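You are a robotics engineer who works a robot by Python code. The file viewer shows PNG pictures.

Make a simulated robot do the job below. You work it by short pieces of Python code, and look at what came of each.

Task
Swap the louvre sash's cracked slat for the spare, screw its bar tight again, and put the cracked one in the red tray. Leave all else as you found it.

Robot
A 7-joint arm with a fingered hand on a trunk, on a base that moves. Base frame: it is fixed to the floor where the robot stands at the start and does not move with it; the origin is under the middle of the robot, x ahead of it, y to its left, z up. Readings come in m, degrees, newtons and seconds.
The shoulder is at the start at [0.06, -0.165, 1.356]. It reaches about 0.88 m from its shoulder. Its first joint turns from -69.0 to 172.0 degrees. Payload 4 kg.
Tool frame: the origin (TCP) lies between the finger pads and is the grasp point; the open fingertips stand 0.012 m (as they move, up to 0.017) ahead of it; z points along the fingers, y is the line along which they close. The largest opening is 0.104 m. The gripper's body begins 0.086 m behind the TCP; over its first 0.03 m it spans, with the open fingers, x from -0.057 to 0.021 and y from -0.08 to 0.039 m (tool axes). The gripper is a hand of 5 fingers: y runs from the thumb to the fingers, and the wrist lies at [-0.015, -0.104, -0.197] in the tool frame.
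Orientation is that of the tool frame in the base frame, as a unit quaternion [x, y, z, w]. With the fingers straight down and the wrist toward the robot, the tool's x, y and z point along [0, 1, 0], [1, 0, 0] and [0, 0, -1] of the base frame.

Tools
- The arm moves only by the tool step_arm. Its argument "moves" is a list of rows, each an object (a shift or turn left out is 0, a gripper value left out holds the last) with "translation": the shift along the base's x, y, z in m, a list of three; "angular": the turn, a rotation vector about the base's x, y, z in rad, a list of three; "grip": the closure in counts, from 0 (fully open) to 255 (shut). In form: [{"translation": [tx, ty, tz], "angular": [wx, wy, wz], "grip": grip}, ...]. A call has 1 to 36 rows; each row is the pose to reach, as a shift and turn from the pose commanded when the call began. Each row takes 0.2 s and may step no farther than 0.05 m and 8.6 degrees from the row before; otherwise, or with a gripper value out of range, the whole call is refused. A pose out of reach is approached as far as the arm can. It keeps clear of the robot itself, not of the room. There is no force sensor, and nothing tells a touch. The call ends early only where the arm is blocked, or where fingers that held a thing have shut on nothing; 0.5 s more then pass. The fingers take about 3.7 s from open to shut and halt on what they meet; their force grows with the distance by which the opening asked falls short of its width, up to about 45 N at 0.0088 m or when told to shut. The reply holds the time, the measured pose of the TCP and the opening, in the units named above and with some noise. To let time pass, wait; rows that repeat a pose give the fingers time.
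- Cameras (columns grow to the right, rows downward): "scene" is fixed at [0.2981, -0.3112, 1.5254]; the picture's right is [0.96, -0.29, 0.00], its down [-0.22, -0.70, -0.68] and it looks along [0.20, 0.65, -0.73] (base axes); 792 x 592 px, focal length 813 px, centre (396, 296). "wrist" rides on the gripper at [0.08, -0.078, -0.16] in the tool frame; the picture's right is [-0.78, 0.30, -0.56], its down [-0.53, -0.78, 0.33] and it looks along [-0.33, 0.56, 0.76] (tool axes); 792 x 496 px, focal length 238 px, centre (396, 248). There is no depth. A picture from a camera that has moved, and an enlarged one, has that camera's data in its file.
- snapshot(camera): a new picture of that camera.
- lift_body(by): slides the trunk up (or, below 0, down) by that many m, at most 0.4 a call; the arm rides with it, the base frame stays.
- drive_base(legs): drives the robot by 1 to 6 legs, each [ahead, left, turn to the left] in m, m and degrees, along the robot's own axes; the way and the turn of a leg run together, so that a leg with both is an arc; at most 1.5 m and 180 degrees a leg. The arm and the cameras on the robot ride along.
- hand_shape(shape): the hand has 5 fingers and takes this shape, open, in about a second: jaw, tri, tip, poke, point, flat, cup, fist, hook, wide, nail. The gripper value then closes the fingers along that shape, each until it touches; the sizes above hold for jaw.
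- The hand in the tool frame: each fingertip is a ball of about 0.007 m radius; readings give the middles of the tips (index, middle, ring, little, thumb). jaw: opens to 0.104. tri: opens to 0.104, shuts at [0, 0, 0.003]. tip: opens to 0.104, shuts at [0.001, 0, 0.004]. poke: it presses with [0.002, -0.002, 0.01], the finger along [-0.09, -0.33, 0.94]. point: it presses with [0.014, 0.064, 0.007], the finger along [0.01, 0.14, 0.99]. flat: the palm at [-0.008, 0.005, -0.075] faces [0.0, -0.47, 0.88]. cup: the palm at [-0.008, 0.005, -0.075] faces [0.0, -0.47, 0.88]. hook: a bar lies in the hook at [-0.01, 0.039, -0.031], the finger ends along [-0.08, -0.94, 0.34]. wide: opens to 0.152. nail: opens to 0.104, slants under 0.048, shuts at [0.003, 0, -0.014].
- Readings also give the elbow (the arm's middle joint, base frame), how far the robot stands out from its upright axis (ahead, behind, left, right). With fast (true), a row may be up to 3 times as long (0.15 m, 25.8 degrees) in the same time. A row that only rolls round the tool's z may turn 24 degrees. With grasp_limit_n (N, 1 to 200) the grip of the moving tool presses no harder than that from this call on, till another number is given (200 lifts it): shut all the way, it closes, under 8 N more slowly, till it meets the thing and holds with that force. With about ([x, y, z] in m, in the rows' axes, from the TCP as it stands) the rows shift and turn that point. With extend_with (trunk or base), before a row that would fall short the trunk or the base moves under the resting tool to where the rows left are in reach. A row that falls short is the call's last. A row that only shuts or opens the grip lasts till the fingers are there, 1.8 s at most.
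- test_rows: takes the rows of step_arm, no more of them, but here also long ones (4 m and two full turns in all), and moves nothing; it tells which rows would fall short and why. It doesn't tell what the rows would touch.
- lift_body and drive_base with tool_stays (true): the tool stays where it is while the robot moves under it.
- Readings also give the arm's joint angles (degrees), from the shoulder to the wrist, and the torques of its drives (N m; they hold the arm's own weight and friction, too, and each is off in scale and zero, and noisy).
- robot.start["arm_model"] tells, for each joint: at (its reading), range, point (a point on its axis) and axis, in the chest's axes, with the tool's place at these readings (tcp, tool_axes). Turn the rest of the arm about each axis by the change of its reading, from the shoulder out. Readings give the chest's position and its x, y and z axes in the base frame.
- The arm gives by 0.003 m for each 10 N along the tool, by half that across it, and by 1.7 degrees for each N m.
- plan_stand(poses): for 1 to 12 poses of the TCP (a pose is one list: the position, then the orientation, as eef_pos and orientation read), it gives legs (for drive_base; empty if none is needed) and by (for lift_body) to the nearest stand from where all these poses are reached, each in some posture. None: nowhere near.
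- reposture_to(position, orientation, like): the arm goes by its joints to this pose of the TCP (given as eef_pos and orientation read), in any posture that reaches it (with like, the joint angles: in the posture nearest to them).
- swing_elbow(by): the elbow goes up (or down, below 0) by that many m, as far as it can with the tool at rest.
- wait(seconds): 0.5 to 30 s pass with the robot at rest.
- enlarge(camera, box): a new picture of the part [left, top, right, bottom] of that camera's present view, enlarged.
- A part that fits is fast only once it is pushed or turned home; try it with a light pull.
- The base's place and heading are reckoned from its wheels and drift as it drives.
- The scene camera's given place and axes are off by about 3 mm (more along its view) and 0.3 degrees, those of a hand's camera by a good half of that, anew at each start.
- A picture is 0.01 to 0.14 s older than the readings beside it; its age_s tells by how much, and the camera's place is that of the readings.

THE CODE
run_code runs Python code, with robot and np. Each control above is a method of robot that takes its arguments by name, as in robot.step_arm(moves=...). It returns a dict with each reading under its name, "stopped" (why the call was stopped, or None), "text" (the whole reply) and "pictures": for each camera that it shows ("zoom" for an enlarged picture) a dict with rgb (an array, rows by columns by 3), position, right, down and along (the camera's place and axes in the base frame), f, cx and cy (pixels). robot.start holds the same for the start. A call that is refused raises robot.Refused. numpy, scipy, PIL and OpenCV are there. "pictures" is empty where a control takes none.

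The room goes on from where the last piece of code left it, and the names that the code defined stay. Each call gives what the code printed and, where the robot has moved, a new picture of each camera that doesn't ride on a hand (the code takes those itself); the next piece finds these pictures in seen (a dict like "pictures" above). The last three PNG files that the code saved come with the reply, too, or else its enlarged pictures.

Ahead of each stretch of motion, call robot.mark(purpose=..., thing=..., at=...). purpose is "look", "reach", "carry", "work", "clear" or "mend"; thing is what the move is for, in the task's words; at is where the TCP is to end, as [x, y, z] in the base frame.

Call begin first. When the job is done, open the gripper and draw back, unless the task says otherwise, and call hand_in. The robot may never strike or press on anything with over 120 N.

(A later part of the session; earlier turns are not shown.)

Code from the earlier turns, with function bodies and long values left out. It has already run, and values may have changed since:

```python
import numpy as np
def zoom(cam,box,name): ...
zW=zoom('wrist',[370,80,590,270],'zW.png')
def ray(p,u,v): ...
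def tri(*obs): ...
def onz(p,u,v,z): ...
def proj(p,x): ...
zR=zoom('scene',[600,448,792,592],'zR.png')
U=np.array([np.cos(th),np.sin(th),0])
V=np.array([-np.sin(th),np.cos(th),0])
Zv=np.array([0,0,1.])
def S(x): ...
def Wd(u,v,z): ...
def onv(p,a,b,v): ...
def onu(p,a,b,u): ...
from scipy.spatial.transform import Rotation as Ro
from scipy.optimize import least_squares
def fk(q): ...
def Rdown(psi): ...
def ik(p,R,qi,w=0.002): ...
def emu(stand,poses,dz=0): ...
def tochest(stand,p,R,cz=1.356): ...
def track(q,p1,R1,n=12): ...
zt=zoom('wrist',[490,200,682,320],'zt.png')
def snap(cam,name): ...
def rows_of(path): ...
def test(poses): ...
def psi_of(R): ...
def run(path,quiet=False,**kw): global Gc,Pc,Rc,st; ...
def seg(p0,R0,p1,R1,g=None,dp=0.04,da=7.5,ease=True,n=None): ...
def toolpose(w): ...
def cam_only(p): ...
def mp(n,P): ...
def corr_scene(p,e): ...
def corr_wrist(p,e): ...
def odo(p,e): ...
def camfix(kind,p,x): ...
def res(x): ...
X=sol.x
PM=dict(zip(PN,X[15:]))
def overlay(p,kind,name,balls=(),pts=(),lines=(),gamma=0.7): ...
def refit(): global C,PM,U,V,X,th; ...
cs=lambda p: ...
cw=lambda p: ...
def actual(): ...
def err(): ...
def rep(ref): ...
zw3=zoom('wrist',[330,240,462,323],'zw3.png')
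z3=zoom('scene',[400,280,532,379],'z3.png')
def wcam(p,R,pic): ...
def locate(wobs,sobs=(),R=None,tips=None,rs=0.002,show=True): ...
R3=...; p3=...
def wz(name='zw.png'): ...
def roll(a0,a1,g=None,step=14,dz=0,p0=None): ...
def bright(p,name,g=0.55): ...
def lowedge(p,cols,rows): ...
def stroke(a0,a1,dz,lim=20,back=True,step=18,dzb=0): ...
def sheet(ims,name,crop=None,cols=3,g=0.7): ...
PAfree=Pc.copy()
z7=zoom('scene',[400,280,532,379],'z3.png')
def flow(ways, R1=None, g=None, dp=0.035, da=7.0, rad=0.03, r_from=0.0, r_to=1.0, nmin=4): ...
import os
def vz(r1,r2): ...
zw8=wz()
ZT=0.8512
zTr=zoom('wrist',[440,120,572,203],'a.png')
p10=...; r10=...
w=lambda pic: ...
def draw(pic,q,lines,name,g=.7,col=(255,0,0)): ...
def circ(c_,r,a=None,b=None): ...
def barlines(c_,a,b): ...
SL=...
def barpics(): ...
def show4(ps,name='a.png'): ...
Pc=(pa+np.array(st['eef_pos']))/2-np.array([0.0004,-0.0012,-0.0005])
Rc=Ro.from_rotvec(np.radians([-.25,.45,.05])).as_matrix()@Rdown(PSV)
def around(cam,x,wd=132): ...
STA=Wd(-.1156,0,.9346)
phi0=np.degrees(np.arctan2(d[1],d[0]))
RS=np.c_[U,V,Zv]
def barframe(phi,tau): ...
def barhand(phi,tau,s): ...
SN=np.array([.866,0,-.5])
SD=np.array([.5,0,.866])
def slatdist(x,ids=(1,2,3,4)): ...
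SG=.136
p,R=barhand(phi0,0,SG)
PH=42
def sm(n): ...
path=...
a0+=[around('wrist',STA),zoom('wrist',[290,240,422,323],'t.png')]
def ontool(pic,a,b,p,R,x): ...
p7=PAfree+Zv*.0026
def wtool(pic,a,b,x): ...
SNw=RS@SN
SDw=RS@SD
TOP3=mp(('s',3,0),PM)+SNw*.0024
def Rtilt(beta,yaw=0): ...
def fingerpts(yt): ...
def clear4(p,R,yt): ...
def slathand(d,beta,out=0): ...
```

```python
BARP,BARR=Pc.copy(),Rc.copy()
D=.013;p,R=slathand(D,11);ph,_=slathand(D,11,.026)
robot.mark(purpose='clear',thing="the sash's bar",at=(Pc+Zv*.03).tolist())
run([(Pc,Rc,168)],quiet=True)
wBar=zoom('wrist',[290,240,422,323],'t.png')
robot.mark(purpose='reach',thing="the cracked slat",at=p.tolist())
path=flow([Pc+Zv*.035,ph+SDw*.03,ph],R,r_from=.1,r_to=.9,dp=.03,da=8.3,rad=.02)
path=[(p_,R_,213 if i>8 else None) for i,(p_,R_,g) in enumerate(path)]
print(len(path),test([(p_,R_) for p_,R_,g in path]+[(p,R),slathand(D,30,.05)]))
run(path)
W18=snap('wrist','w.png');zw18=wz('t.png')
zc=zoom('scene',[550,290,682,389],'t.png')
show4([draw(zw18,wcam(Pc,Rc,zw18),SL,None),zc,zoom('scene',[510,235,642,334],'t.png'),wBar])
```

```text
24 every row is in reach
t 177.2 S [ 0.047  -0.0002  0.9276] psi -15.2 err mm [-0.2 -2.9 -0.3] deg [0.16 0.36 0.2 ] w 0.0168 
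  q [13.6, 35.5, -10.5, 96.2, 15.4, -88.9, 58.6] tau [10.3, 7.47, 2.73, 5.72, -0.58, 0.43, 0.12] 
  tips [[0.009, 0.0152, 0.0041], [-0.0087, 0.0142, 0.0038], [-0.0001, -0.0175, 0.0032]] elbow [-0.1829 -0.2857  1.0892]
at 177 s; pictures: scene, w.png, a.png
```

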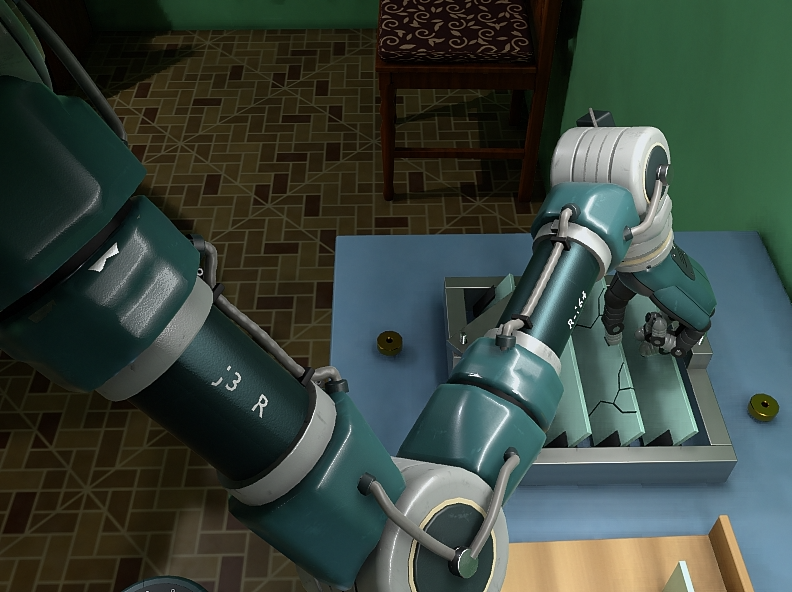

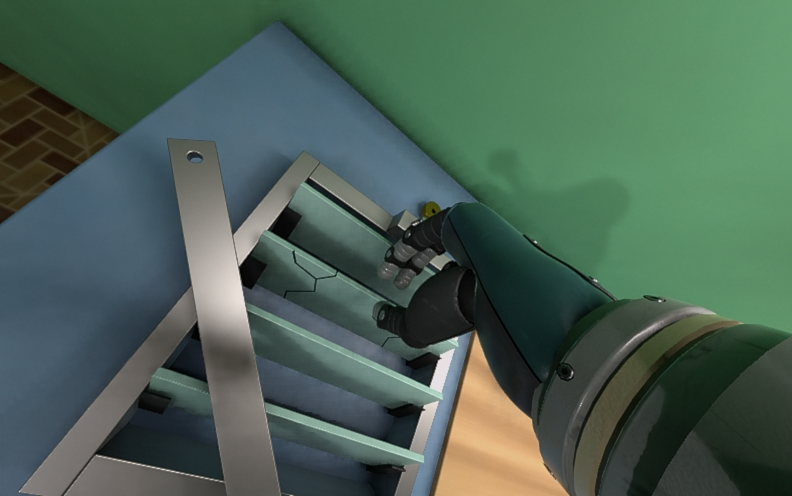

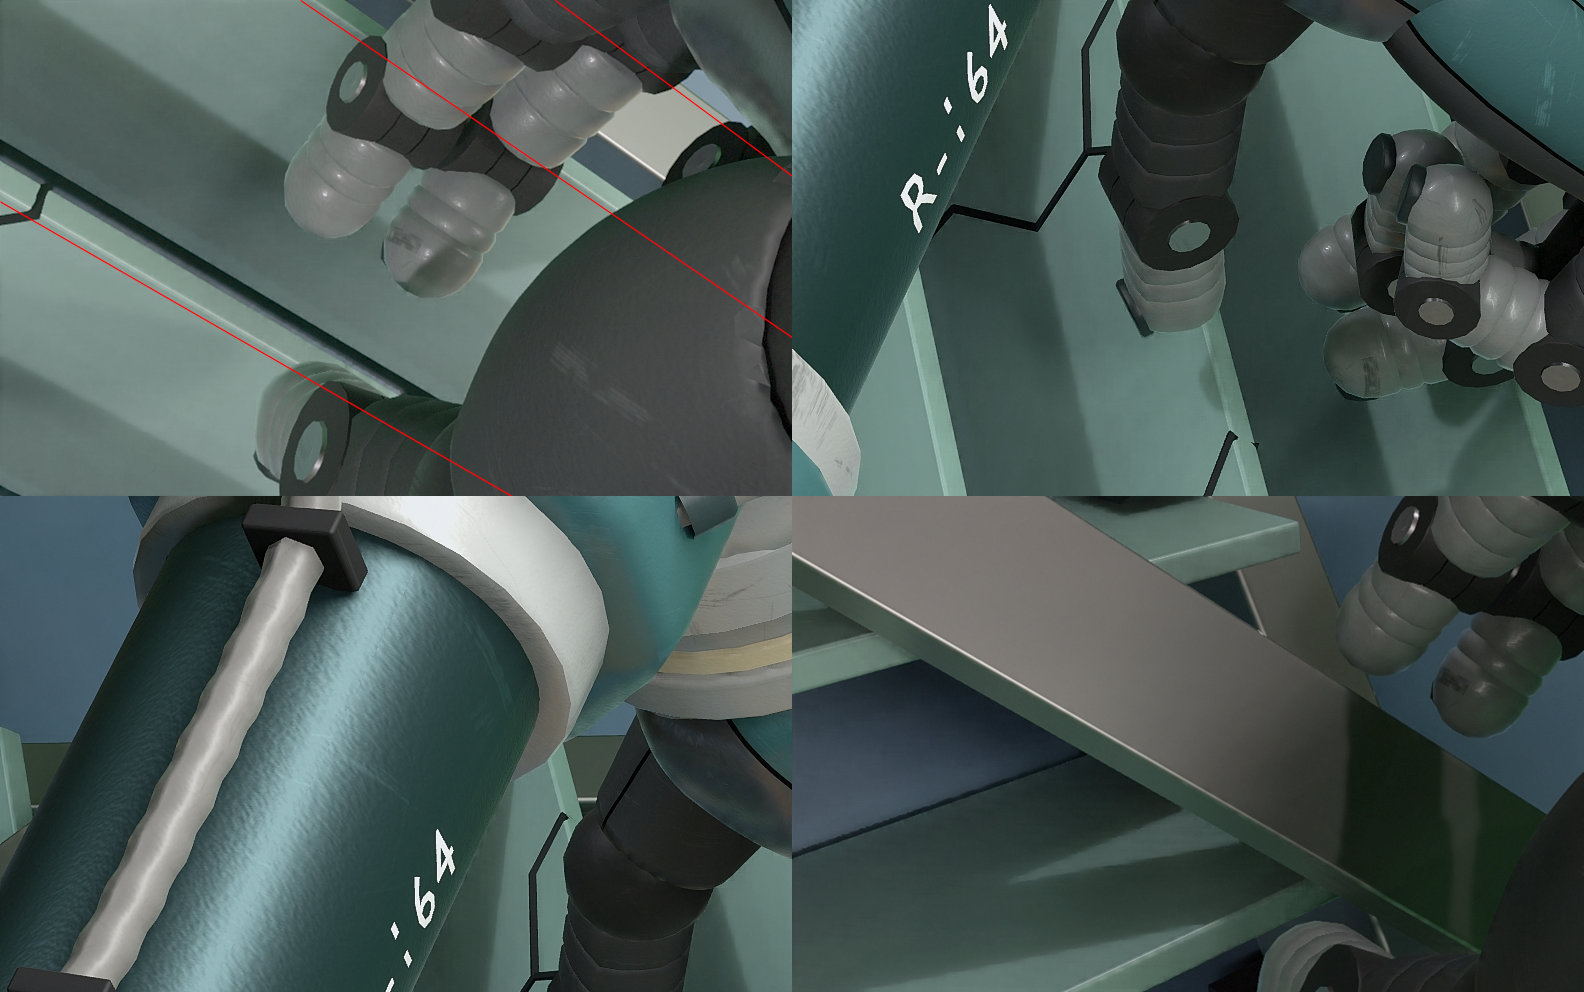

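```python
run([(*slathand(D,11,o_),None) for o_ in (.021,.013,.006,.002,0)]+[(*slathand(D,11,0),255)],grasp_limit_n=14)
def slatpics():
    return [zoom('scene',[550,290,682,389],'t.png'),zoom('scene',[570,380,702,479],'t.png'),zoom('wrist',[210,165,342,248],'t.png'),zoom('wrist',[385,305,517,388],'t.png')]
sp0=slatpics();show4(sp0)
robot.mark(purpose='work',thing="draw the cracked slat out of its clips",at=slathand(D,30,.05)[0].tolist())
steps=[(.002,12),(.006,15),(.011,19),(.016,23),(.020,26),(.022,28)]
print([clear4(*slathand(D,b,o_),.008) for o_,b in steps])
run([(*slathand(D,b,o_),None) for o_,b in steps])
sp1=slatpics();show4(sp1,'b.png')
```

```text
t 180.1 S [ 0.034  -0.0002  0.9051] psi -15.2 err mm [-0.4 -2.4 -1.4] deg [0.23 0.27 0.19] w 0.0005 
  q [11.3, 34.2, -11.3, 95.9, 13.5, -86.6, 60.0] tau [10.08, 7.38, 2.76, 5.96, -0.43, 0.39, 0.04] 
  tips [[0.0094, 0.0066, 0.005], [-0.0091, 0.0072, 0.0035], [-0.0001, -0.0079, 0.0017]] elbow [-0.1972 -0.2922  1.0821]
[np.float64(8.2), np.float64(7.2), np.float64(6.1), np.float64(5.5), np.float64(5.6), np.float64(5.5)]
t 181.7 S [ 0.046  -0.0002  0.9237] psi -15.2 err mm [ 0.5 -3.7 -1.8] deg [ 0.13 -0.02 -0.12] w 0.0001 
  q [21.4, 34.3, -7.8, 83.4, 28.3, -95.6, 50.2] tau [12.26, 8.05, 2.51, 6.38, -0.11, 0.01, 0.05] 
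  tips [[0.0087, 0.0051, 0.0049], [-0.0093, 0.0065, 0.003], [0.0002, -0.0088, 0.0032]] elbow [-0.1671 -0.2568  1.1   ]
at 182 s; pictures: scene, a.png, b.png
```

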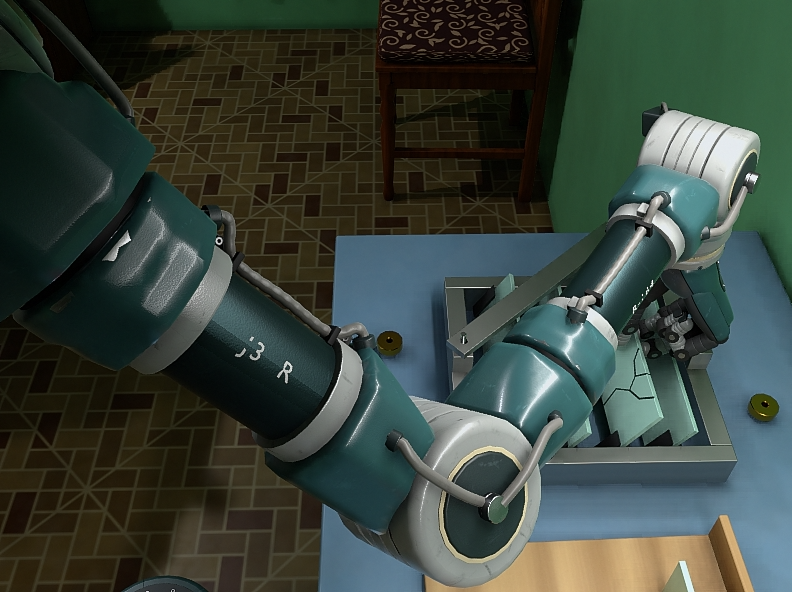

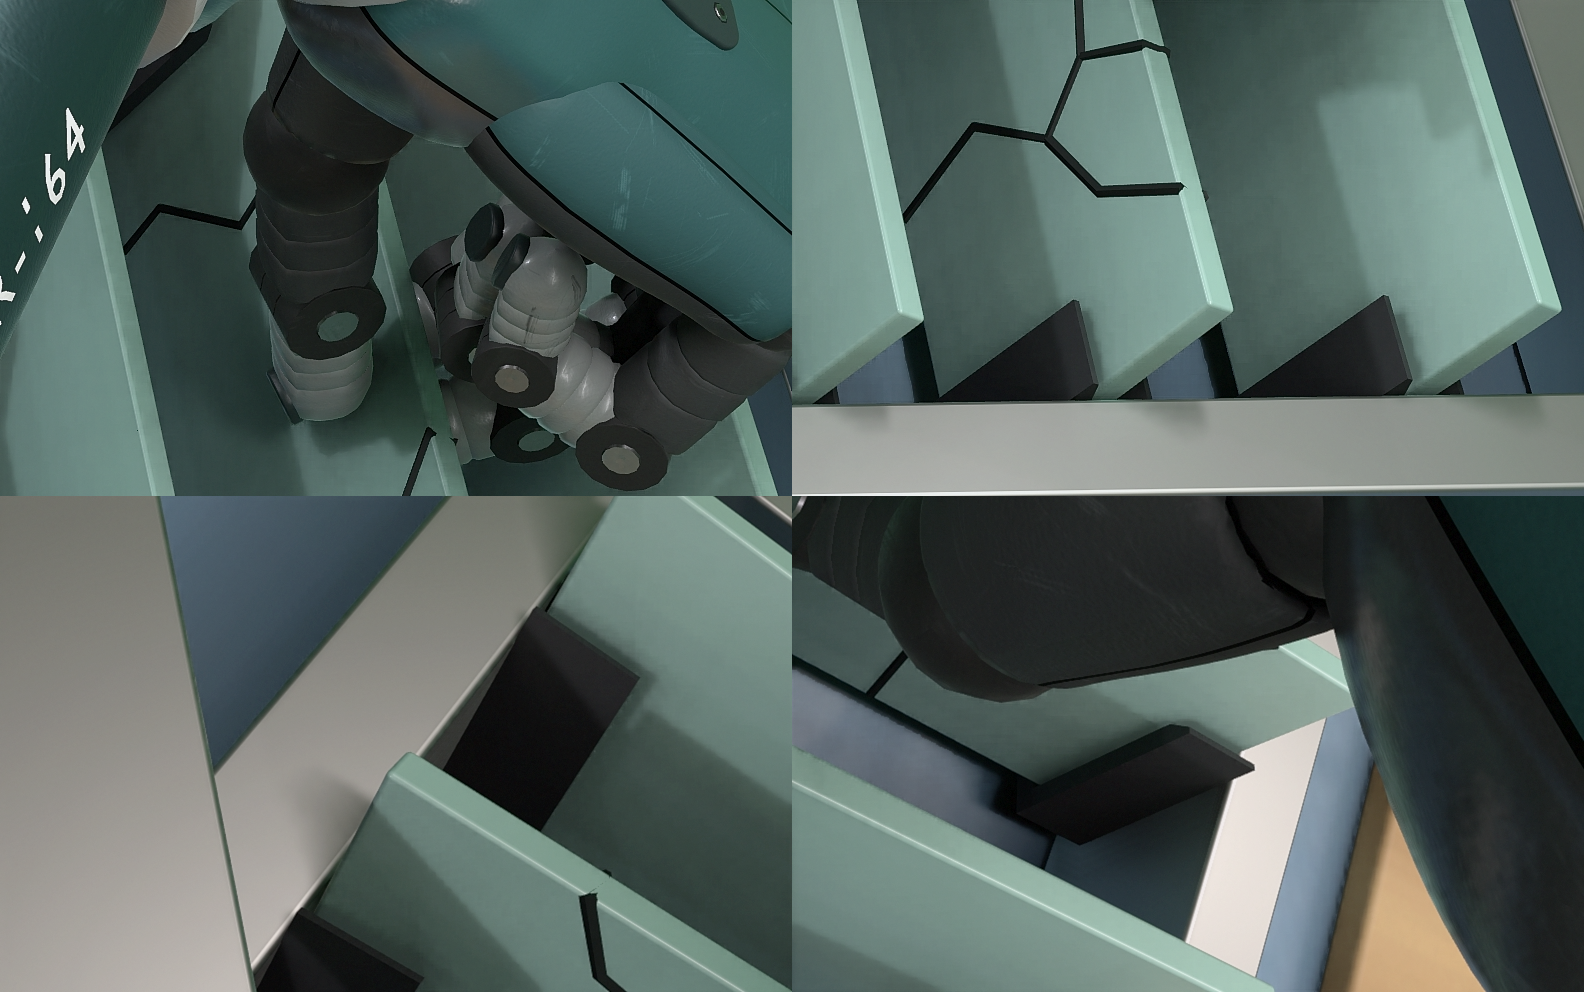

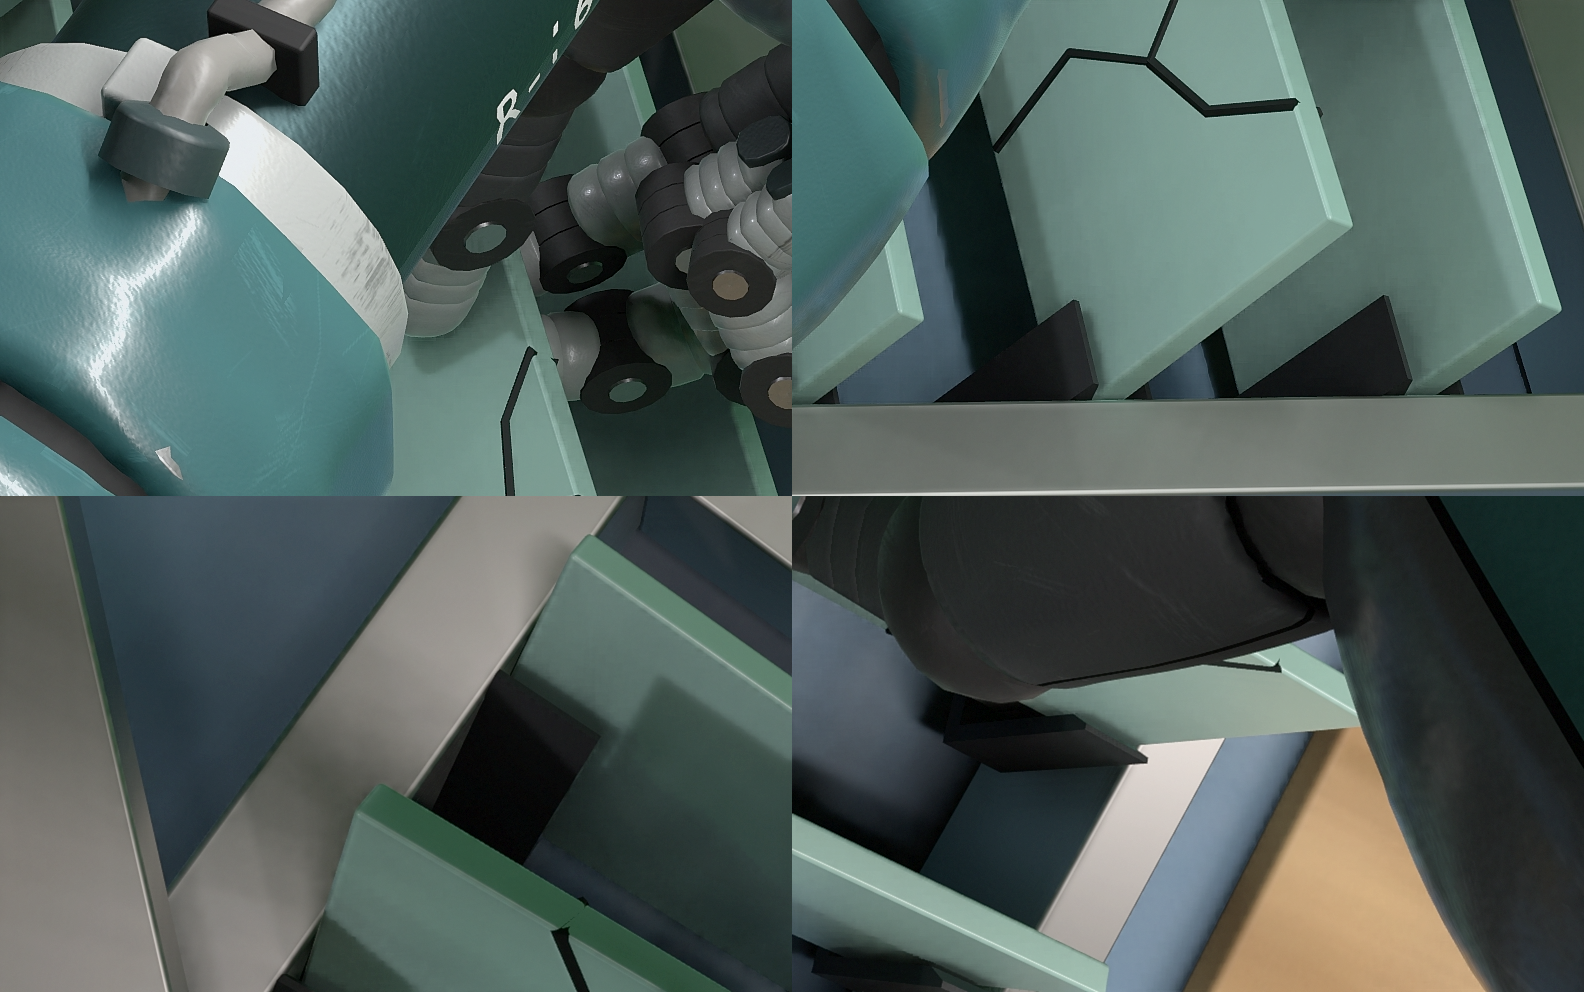

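```python
run([(*slathand(D,b,o_),None) for o_,b in [(.025,29),(.031,30),(.038,30),(.045,30),(.050,30),(.052,30)]])
W19=snap('wrist','w.png')
sp2=[zoom('scene',[590,290,722,389],'t.png'),zoom('scene',[590,370,722,469],'t.png'),zoom('wrist',[200,190,332,273],'t.png'),zoom('wrist',[370,305,502,388],'t.png')];show4(sp2,'b.png')
P19,R19=Pc.copy(),Rc.copy()
```

```text
t 183.1 S [ 0.0611 -0.0002  0.9496] psi -15.2 err mm [-0.3 -2.3 -1.1] deg [ 0.02 -0.17 -0.08] w 0.0002 
  q [25.4, 35.2, -7.3, 81.1, 30.3, -99.0, 48.1] tau [14.17, 8.93, 2.53, 5.7, -0.08, 0.11, 0.04] 
  tips [[0.0085, 0.0049, 0.0043], [-0.0093, 0.0065, 0.003], [0.0002, -0.0088, 0.0032]] elbow [-0.1488 -0.247   1.1124]
at 183 s; pictures: scene, w.png, b.png
```

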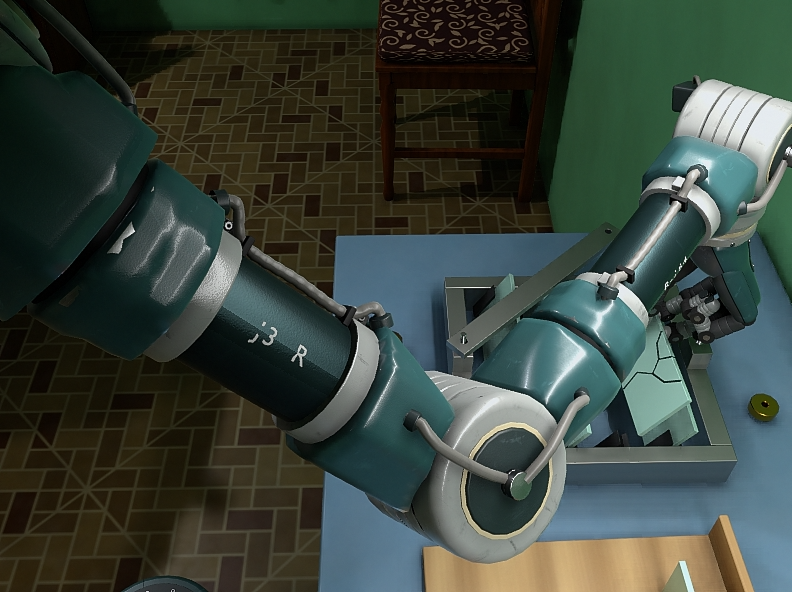

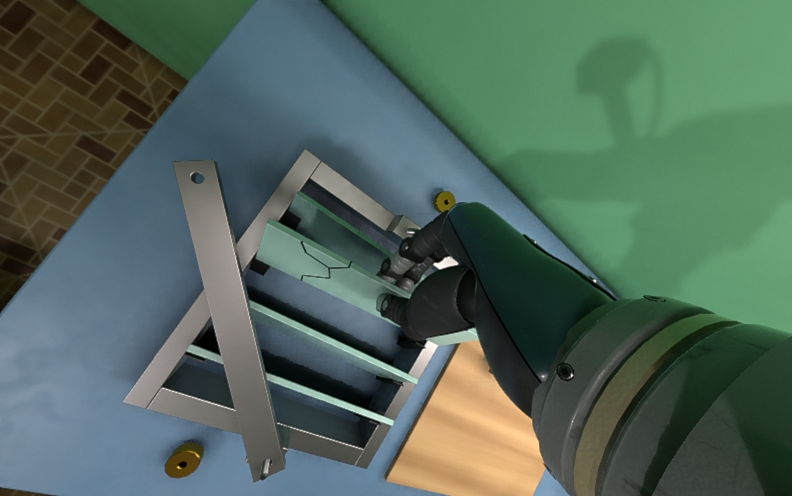

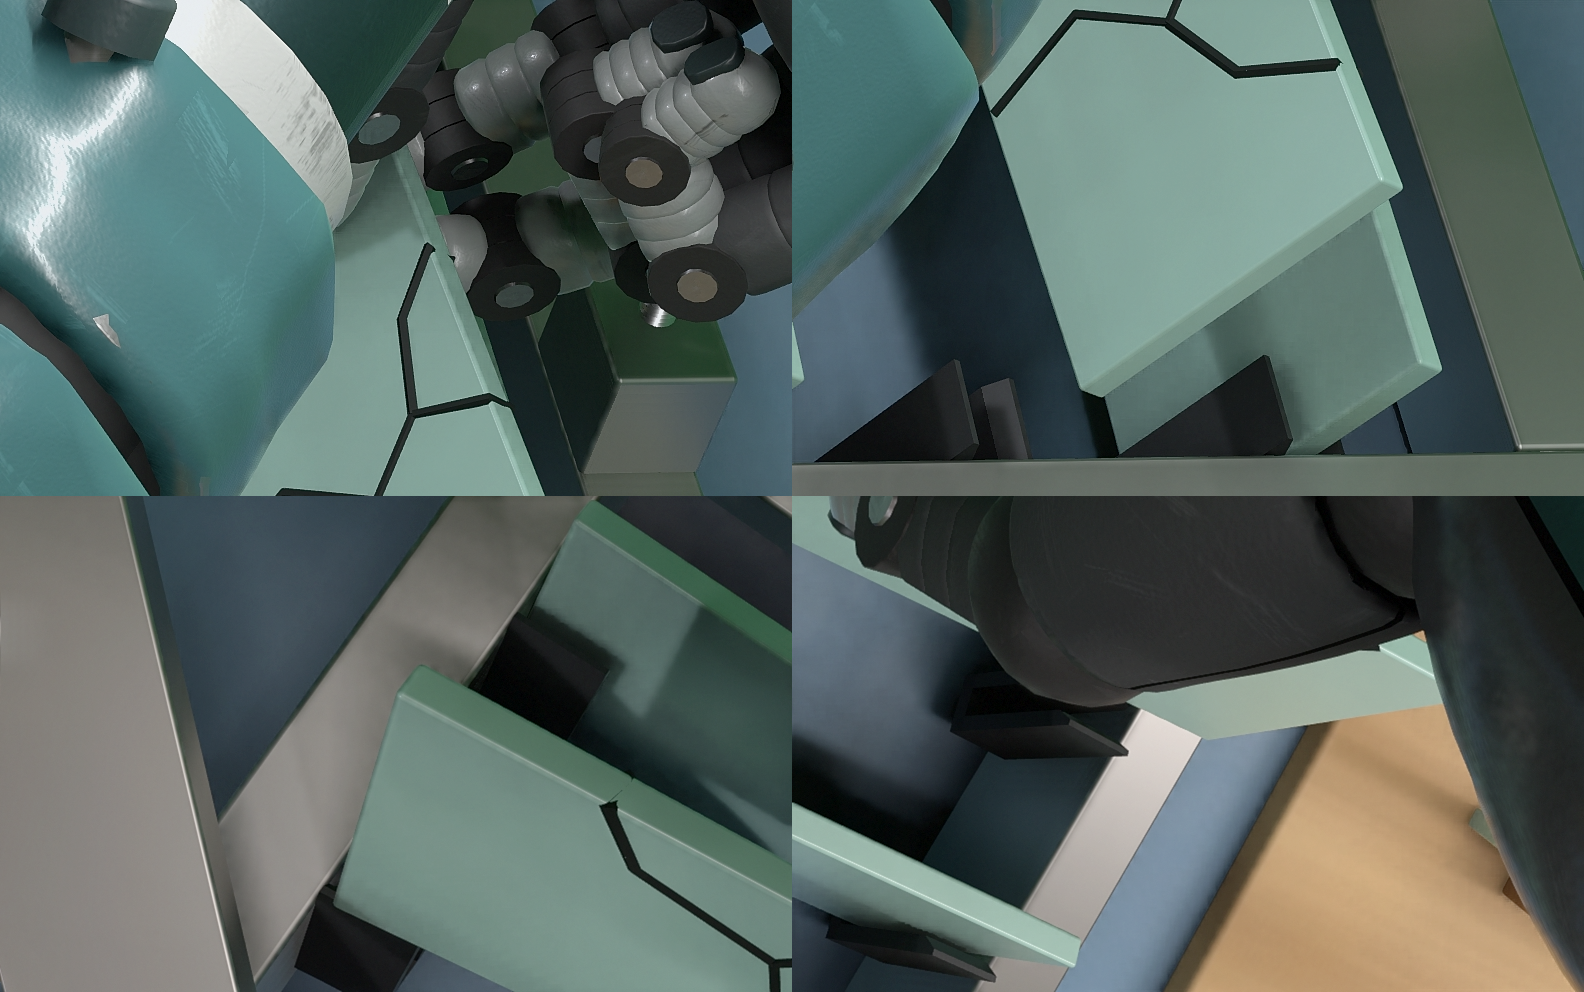

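```python
p19,r19=locate([(sp2[2],575,23,mp(('s',4,1),PM)),(sp2[3],282,472,mp(('s',2,-1),PM)),(W19,306,149,mp(('f',1,1),PM)),(W19,123,402,mp(('f',-1,1),PM))])
SLL,SLT,SLW=.0995,.0025,.06
def slatpt(c_,R,k):return c_+R@np.array([k[0]*SLL,k[1]*SLT,k[2]*SLW/2])
RSL0=np.c_[V,SNw,-SDw]   # same axes as the tool: x along v, y through the glass, z down the slant
def fitslat(obs,c0,R0,free=False):
    def f(x):
        R=R0@Ro.from_rotvec(x[3:6]).as_matrix();sc=np.array([SLL+x[6],SLT,SLW/2+x[7]])
        return np.r_[np.concatenate([proj(q,c0+x[:3]+R@(np.array(k)*sc))-[a,b] for q,a,b,k in obs])/1.5,x[:3]/.02,x[3:6]/.2,x[6:]/(.002 if free else 1e-5)]
    s=least_squares(f,np.zeros(8),x_scale=1e-3);print('res',s.fun[:-8].round(1),'size',(s.x[6:]*1000).round(2))
    return c0+s.x[:3],R0@Ro.from_rotvec(s.x[3:6]).as_matrix()
C3=TOP3-SDw*.03
cS,rS=fitslat([(cs(sp2[1]),592,180,(-1,-1,-1)),(cs(sp2[1]),612,188,(-1,1,-1)),(cs(sp2[1]),288,390,(-1,-1,1)),(cs(sp2[1]),310,399,(-1,1,1)),
 (wcam(p19,r19,sp2[2]),398,196,(1,-1,-1)),(wcam(p19,r19,sp2[2]),420,167,(1,1,-1)),(wcam(p19,r19,sp2[2]),333,409,(1,-1,1)),(wcam(p19,r19,sp2[3]),413,244,(-1,-1,1))],C3+SDw*.052,RSL0,True)
print('centre rel seat (v,n,down) mm',(RSL0.T@(cS-C3)*1000).round(1),'rot deg',np.degrees(Ro.from_matrix(RSL0.T@rS).as_rotvec()).round(2))
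cH,rH=Rc.T@(cS-Pc),Rc.T@rS;print(cH)
zCl=zoom('scene',[600,415,653,455],'a.png');bright(zCl,'a.png',.5)
q=wcam(p10,r10,zTr)
print('wall',S(tri((cs(zR),493,277),(camfix('w0',zW,X),495,313))[0]),S(tri((cs(zR),448,358),(camfix('w0',zt,X),64,29))[0]))
print('wall near end top',S(onz(q,279,178,.896)),S(onz(q,269,166,.896)),'foot',S(onz(q,226,267,.8612)),'far top',S(onz(cs(zR),493,277,.896)),S(onz(cs(zR),527,276,.896)),S(onz(cs(zR),599,591,.896)),S(onz(cs(zR),448,358,.8612)),S(onz(cs(zR),521,591,.8612)))
```

```text
loc act-cmd mm [-1.5 -2.  -1.1] rot [ 0.02 -0.   -0.07] sd [0.2 0.2 0.3] res [ 0.4  0.2 -0.2  0.  -1.  -0.7 -0.6 -0.3]
res [-1.2 -0.5  1.2  0.9 -0.4 -0.1  0.5 -0.2 -1.4  1.1  1.1 -1.5  0.4  0.4 -0.2  0. ] size [-0.37 -0.34]
centre rel seat (v,n,down) mm [ -0.9  -2.9 -51.2] rot deg [ 3.96 -2.39 -2.12]
[-0.00093314 -0.00344051  0.02131227]
wall [ 0.0916 -0.1716  0.8966] [ 0.0915 -0.1728  0.8621]
wall near end top [ 0.0993 -0.4752  0.896 ] [ 0.1053 -0.4745  0.896 ] foot [ 0.0842 -0.4725  0.8612] far top [ 0.091  -0.1724  0.896 ] [ 0.0981 -0.1722  0.896 ] [ 0.0925 -0.2384  0.896 ] [ 0.0913 -0.1729  0.8612] [ 0.0921 -0.2237  0.8612]
at 183 s; pictures: a.png
```

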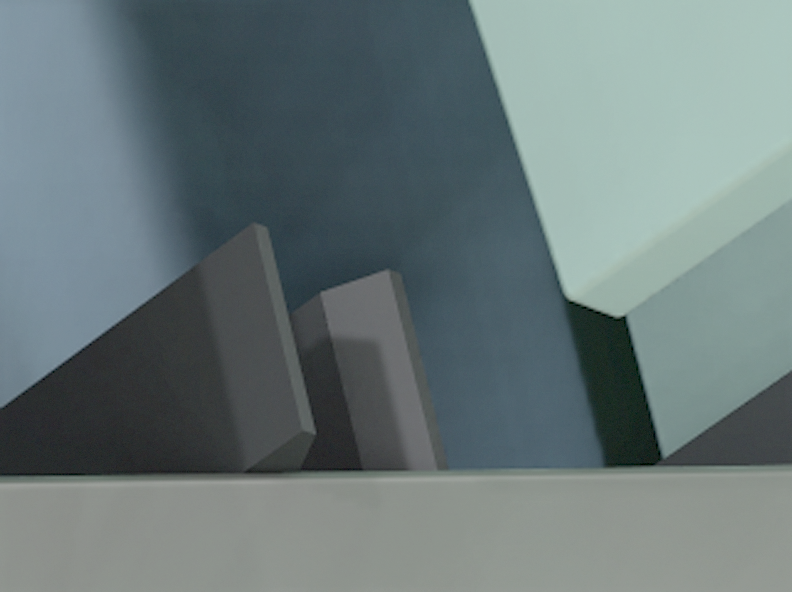

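```python
AL=16;YR=1.3
Rt=Rtilt(AL,YR);edge=Wd(.0947,-.324,.896);ZBD=.8615
foot=edge+Rt[:,2]*((.896-ZBD)/np.cos(np.radians(AL)));cT=foot-Rt[:,2]*.0297-Rt[:,1]*.0025
def handfor(c_,R):
    Rh=R@rH.T;return c_-Rh@cH,Rh
pk,Rk=handfor(cT,Rt);print(S(cT),S(pk))
robot.mark(purpose='carry',thing="the cracked slat, to the rack until the bar is tight",at=pk.tolist())
hv=pk+Zv*.008-U*.006
path=flow([Pc+SDw*.045,np.r_[hv[:2],Pc[2]+.04],hv],Rk,r_from=.1,r_to=.85,dp=.032,rad=.025)
print(len(path),test([(p_,R_) for p_,R_,g in path]))
run(path)
W20=snap('wrist','w.png')
sp3=[zoom('scene',[660,493,792,592],'t.png'),zoom('scene',[550,250,682,349],'t.png'),zoom('wrist',[200,190,332,273],'t.png'),zoom('wrist',[370,305,502,388],'t.png')];show4(sp3,'b.png')
```

```text
[ 0.0906 -0.3241  0.8907] [ 0.0984 -0.324   0.9109]
17 every row is in reach
t 187.6 S [ 0.0924 -0.324   0.9189] psi -16.1 err mm [-0.5 -1.5 -1.9] deg [-0.16  0.09  0.22] w 0.0002 
  q [-24.5, 39.7, 40.3, 92.6, 37.5, -71.4, 23.0] tau [1.94, 13.59, 4.02, 5.61, -0.23, 0.59, 0.13] 
  tips [[0.0085, 0.0049, 0.0043], [-0.0093, 0.0063, 0.0042], [0.0002, -0.0088, 0.0032]] elbow [-0.2766 -0.437   1.1207]
at 188 s; pictures: scene, w.png, b.png
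```

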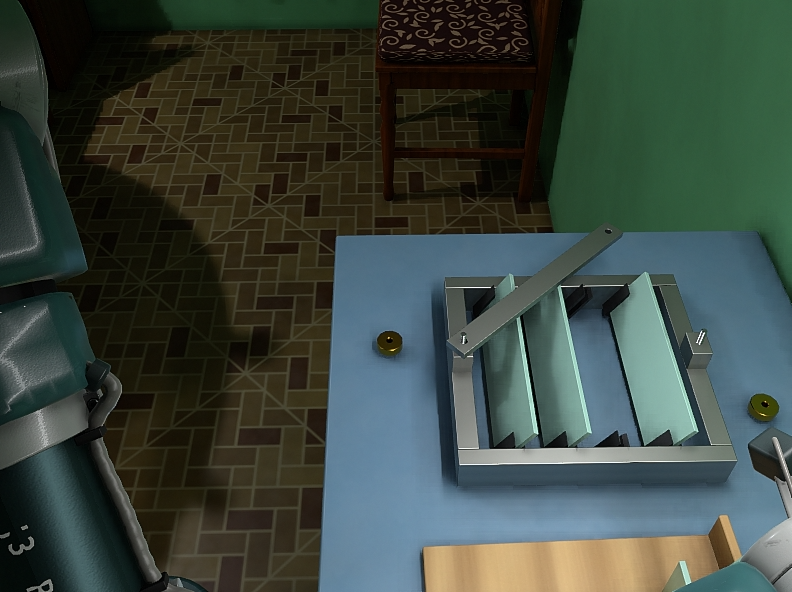

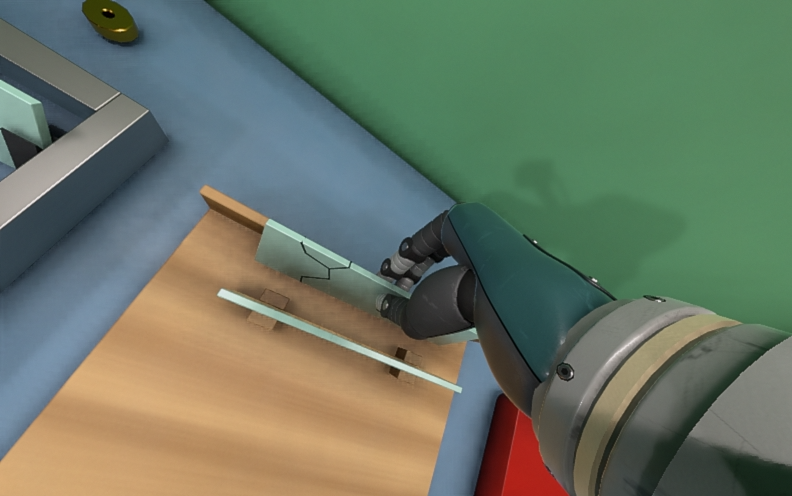

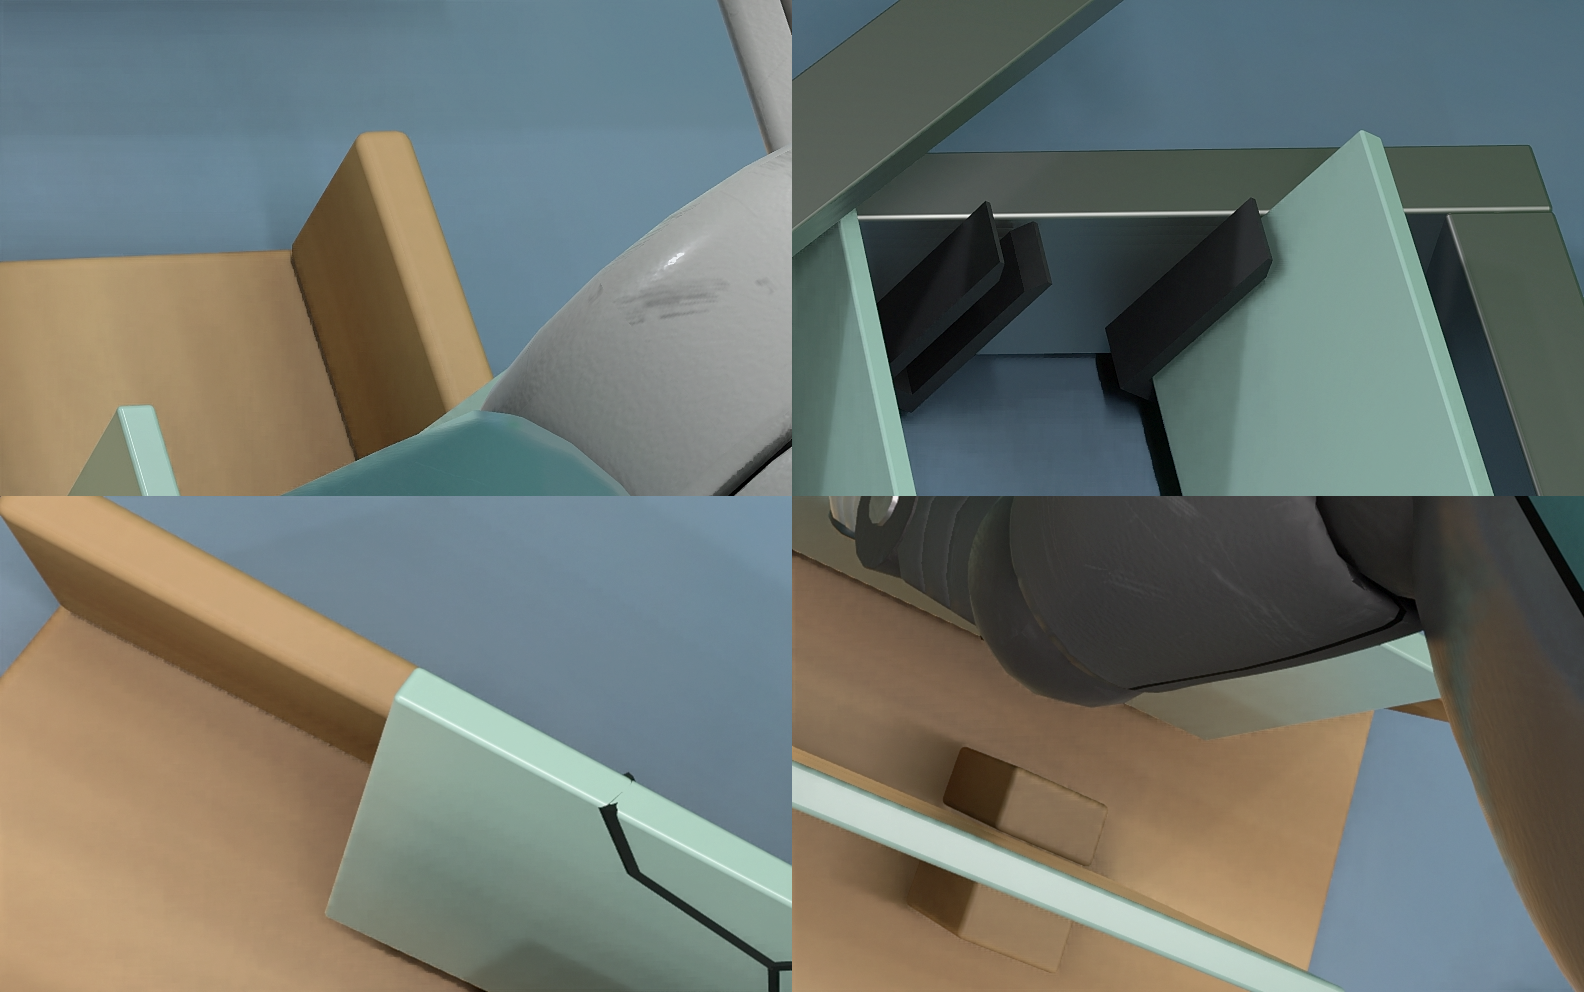

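```python
wS1=zoom('wrist',[180,255,312,338],'t.png');wS2=zoom('wrist',[370,335,502,418],'t.png');wS3=zoom('wrist',[100,95,265,220],'t.png')
zCf=sp3[1];zCn=zoom('scene',[560,385,692,484],'t.png');zSB=zoom('scene',[640,290,772,389],'t.png');zBE=zoom('scene',[540,200,672,299],'t.png');zAE=zoom('scene',[360,290,492,389],'t.png')
show4([wS1,wS2,wS3,zSB]);show4([zCn,zBE,zAE,zoom('scene',[660,360,792,459],'t.png')],'b.png')
P20,R20=Pc.copy(),Rc.copy()
```

```text
at 188 s; pictures: a.png, b.png
```

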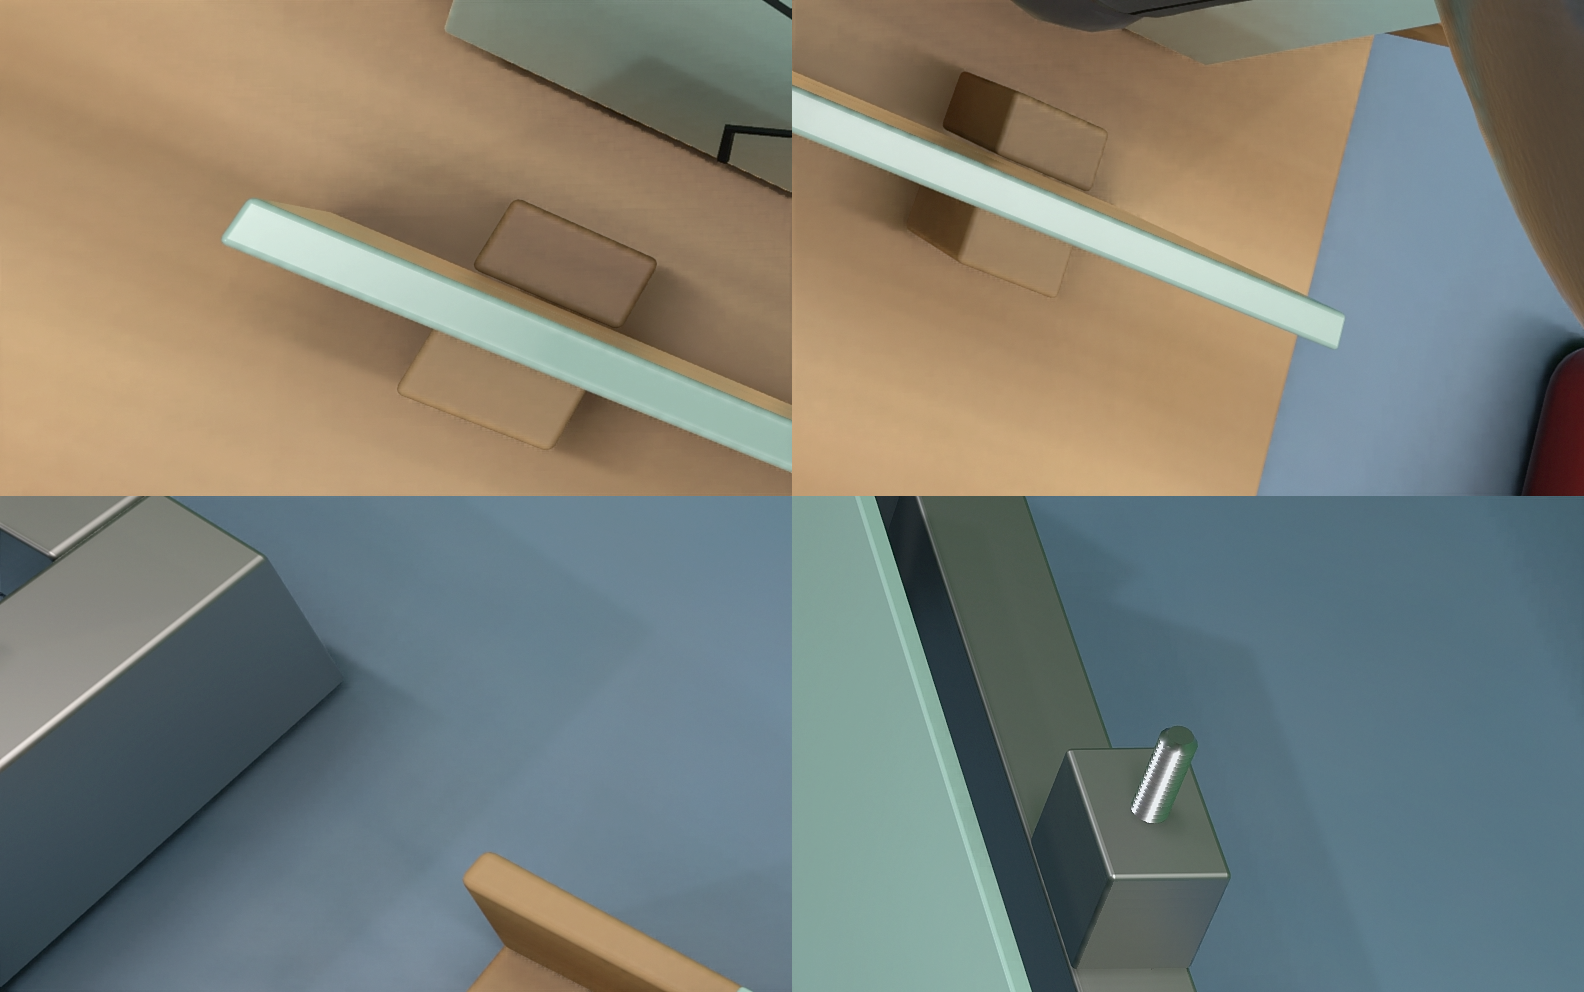

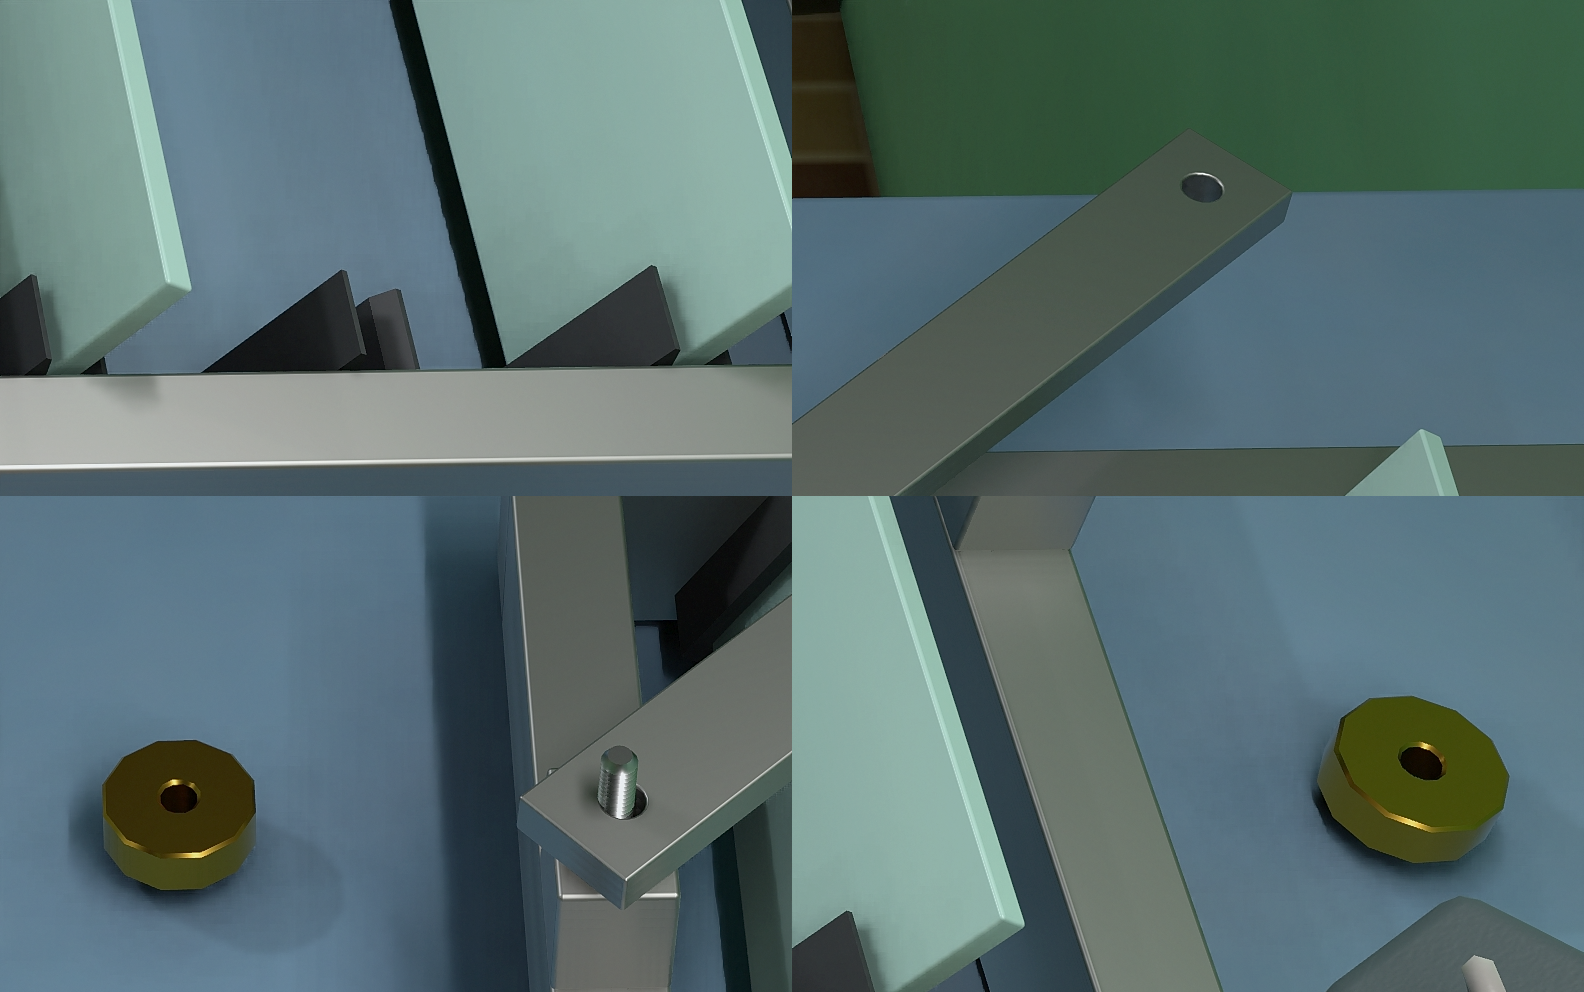

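```python
zNB=zoom('scene',[660,360,792,459],'t.png');os.remove('t.png')
NBt=onz(cs(zNB),1422-792,762-496,ZT+.0153);NAt=onz(cs(zAE),180,796-496,ZT+.0153);STB=onz(cs(zSB),1178-792,737-496,.9346);print(S(NAt),S(NBt),S(STB))
p20,r20=locate([(wS3,264,557-496,mp(('f',1,-1),PM)),(W20,108,13,NBt),(W20,33,105,mp(('s',4,-1),PM))])
w=lambda pic:wcam(p20,r20,pic)
a=tri((cs(sp3[0]),118,405),(w(wS1),221,241));b=tri((cs(sp3[0]),154,405),(w(wS1),249,198));print('spare far',S(a[0]),a[1],S(b[0]),b[1])
zs=(a[0][2]+b[0][2])/2
e=[onz(w(wS1),221,241,zs),onz(w(wS1),249,198,zs),onz(w(wS2),1337-792,350,zs),onz(w(wS2),1346-792,315,zs)];print([S(x) for x in e])
TOPS=np.mean(e,0);d=(e[0]+e[1]-e[2]-e[3])/2;YS=np.degrees(np.arctan2(-d@U,d@V));print(S(TOPS),np.linalg.norm(d),YS)
a=tri((cs(sp3[0]),292,251),(w(wS3),504,946-496));print('wall foot',S(a[0]),a[1])
a=tri((cs(sp3[0]),358,133),(w(wS3),463,880-496));print('wall top',S(a[0]),a[1])
print('spare bottom',S(onz(w(wS1),330,211,.8617)),'wall foot line',S(onz(w(sp3[2]),372,765-496,.8617)),S(onz(w(wS2),1378-792,33,.8617)))
c2,r2=fitslat([(w(sp3[2]),395,696-496,(1,-1,-1)),(w(sp3[2]),418,666-496,(1,1,-1)),(w(sp3[2]),324,915-496,(1,-1,1)),(w(sp3[3]),1206-792,741-496,(-1,-1,1))],Pc+Rc@cH,Rc@rH)
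print(S(c2),S(Pc+Rc@cH),np.degrees(Ro.from_matrix(Rt.T@r2).as_rotvec()))
HBE=onz(cs(zBE),1203-792,187,.9228);print('bar hole B',S(HBE),S(onz(cs(zAE),623,802-496,.9239)))
```

```text
[-0.1857  0.0496  0.8665] [ 0.1829 -0.0391  0.8665] [ 0.1149 -0.      0.9346]
loc act-cmd mm [-1.4 -0.1  0.4] rot [-0.03  0.05 -0.02] sd [0.8 0.8 1.4] res [ 0.3 -0.2  0.   1.6 -1.  -0.4]
spare far [ 0.0378 -0.2234  0.9211] [0.0001, 0.0001] [ 0.0425 -0.2232  0.921 ] [0.0001, 0.0001]
[array([ 0.0379, -0.2234,  0.921 ]), array([ 0.0425, -0.2232,  0.921 ]), array([ 0.043 , -0.4212,  0.921 ]), array([ 0.0477, -0.4212,  0.921 ])]
[ 0.0428 -0.3223  0.921 ] 0.1979011179857254 1.4885743577711685
wall foot [ 0.0911 -0.1728  0.8617] [0.0003, 0.0003]
wall top [ 0.0913 -0.1723  0.8958] [0.0002, 0.0002]
spare bottom [ 0.0428 -0.2235  0.8617] wall foot line [ 0.0921 -0.2155  0.8617] [ 0.0981 -0.469   0.8617]
res [-0.9  1.1  0.8 -1.3  0.2  0.2 -0.1 -0. ] size [ 0. -0.]
[ 0.0833 -0.3228  0.9014] [ 0.0846 -0.3241  0.8987] [ 0.68274943  0.33775892 -0.68485251]
bar hole B [0.0551 0.1533 0.9228] [-0.1145 -0.0006  0.9239]
at 188 s; pictures: 326_zoom.png
```

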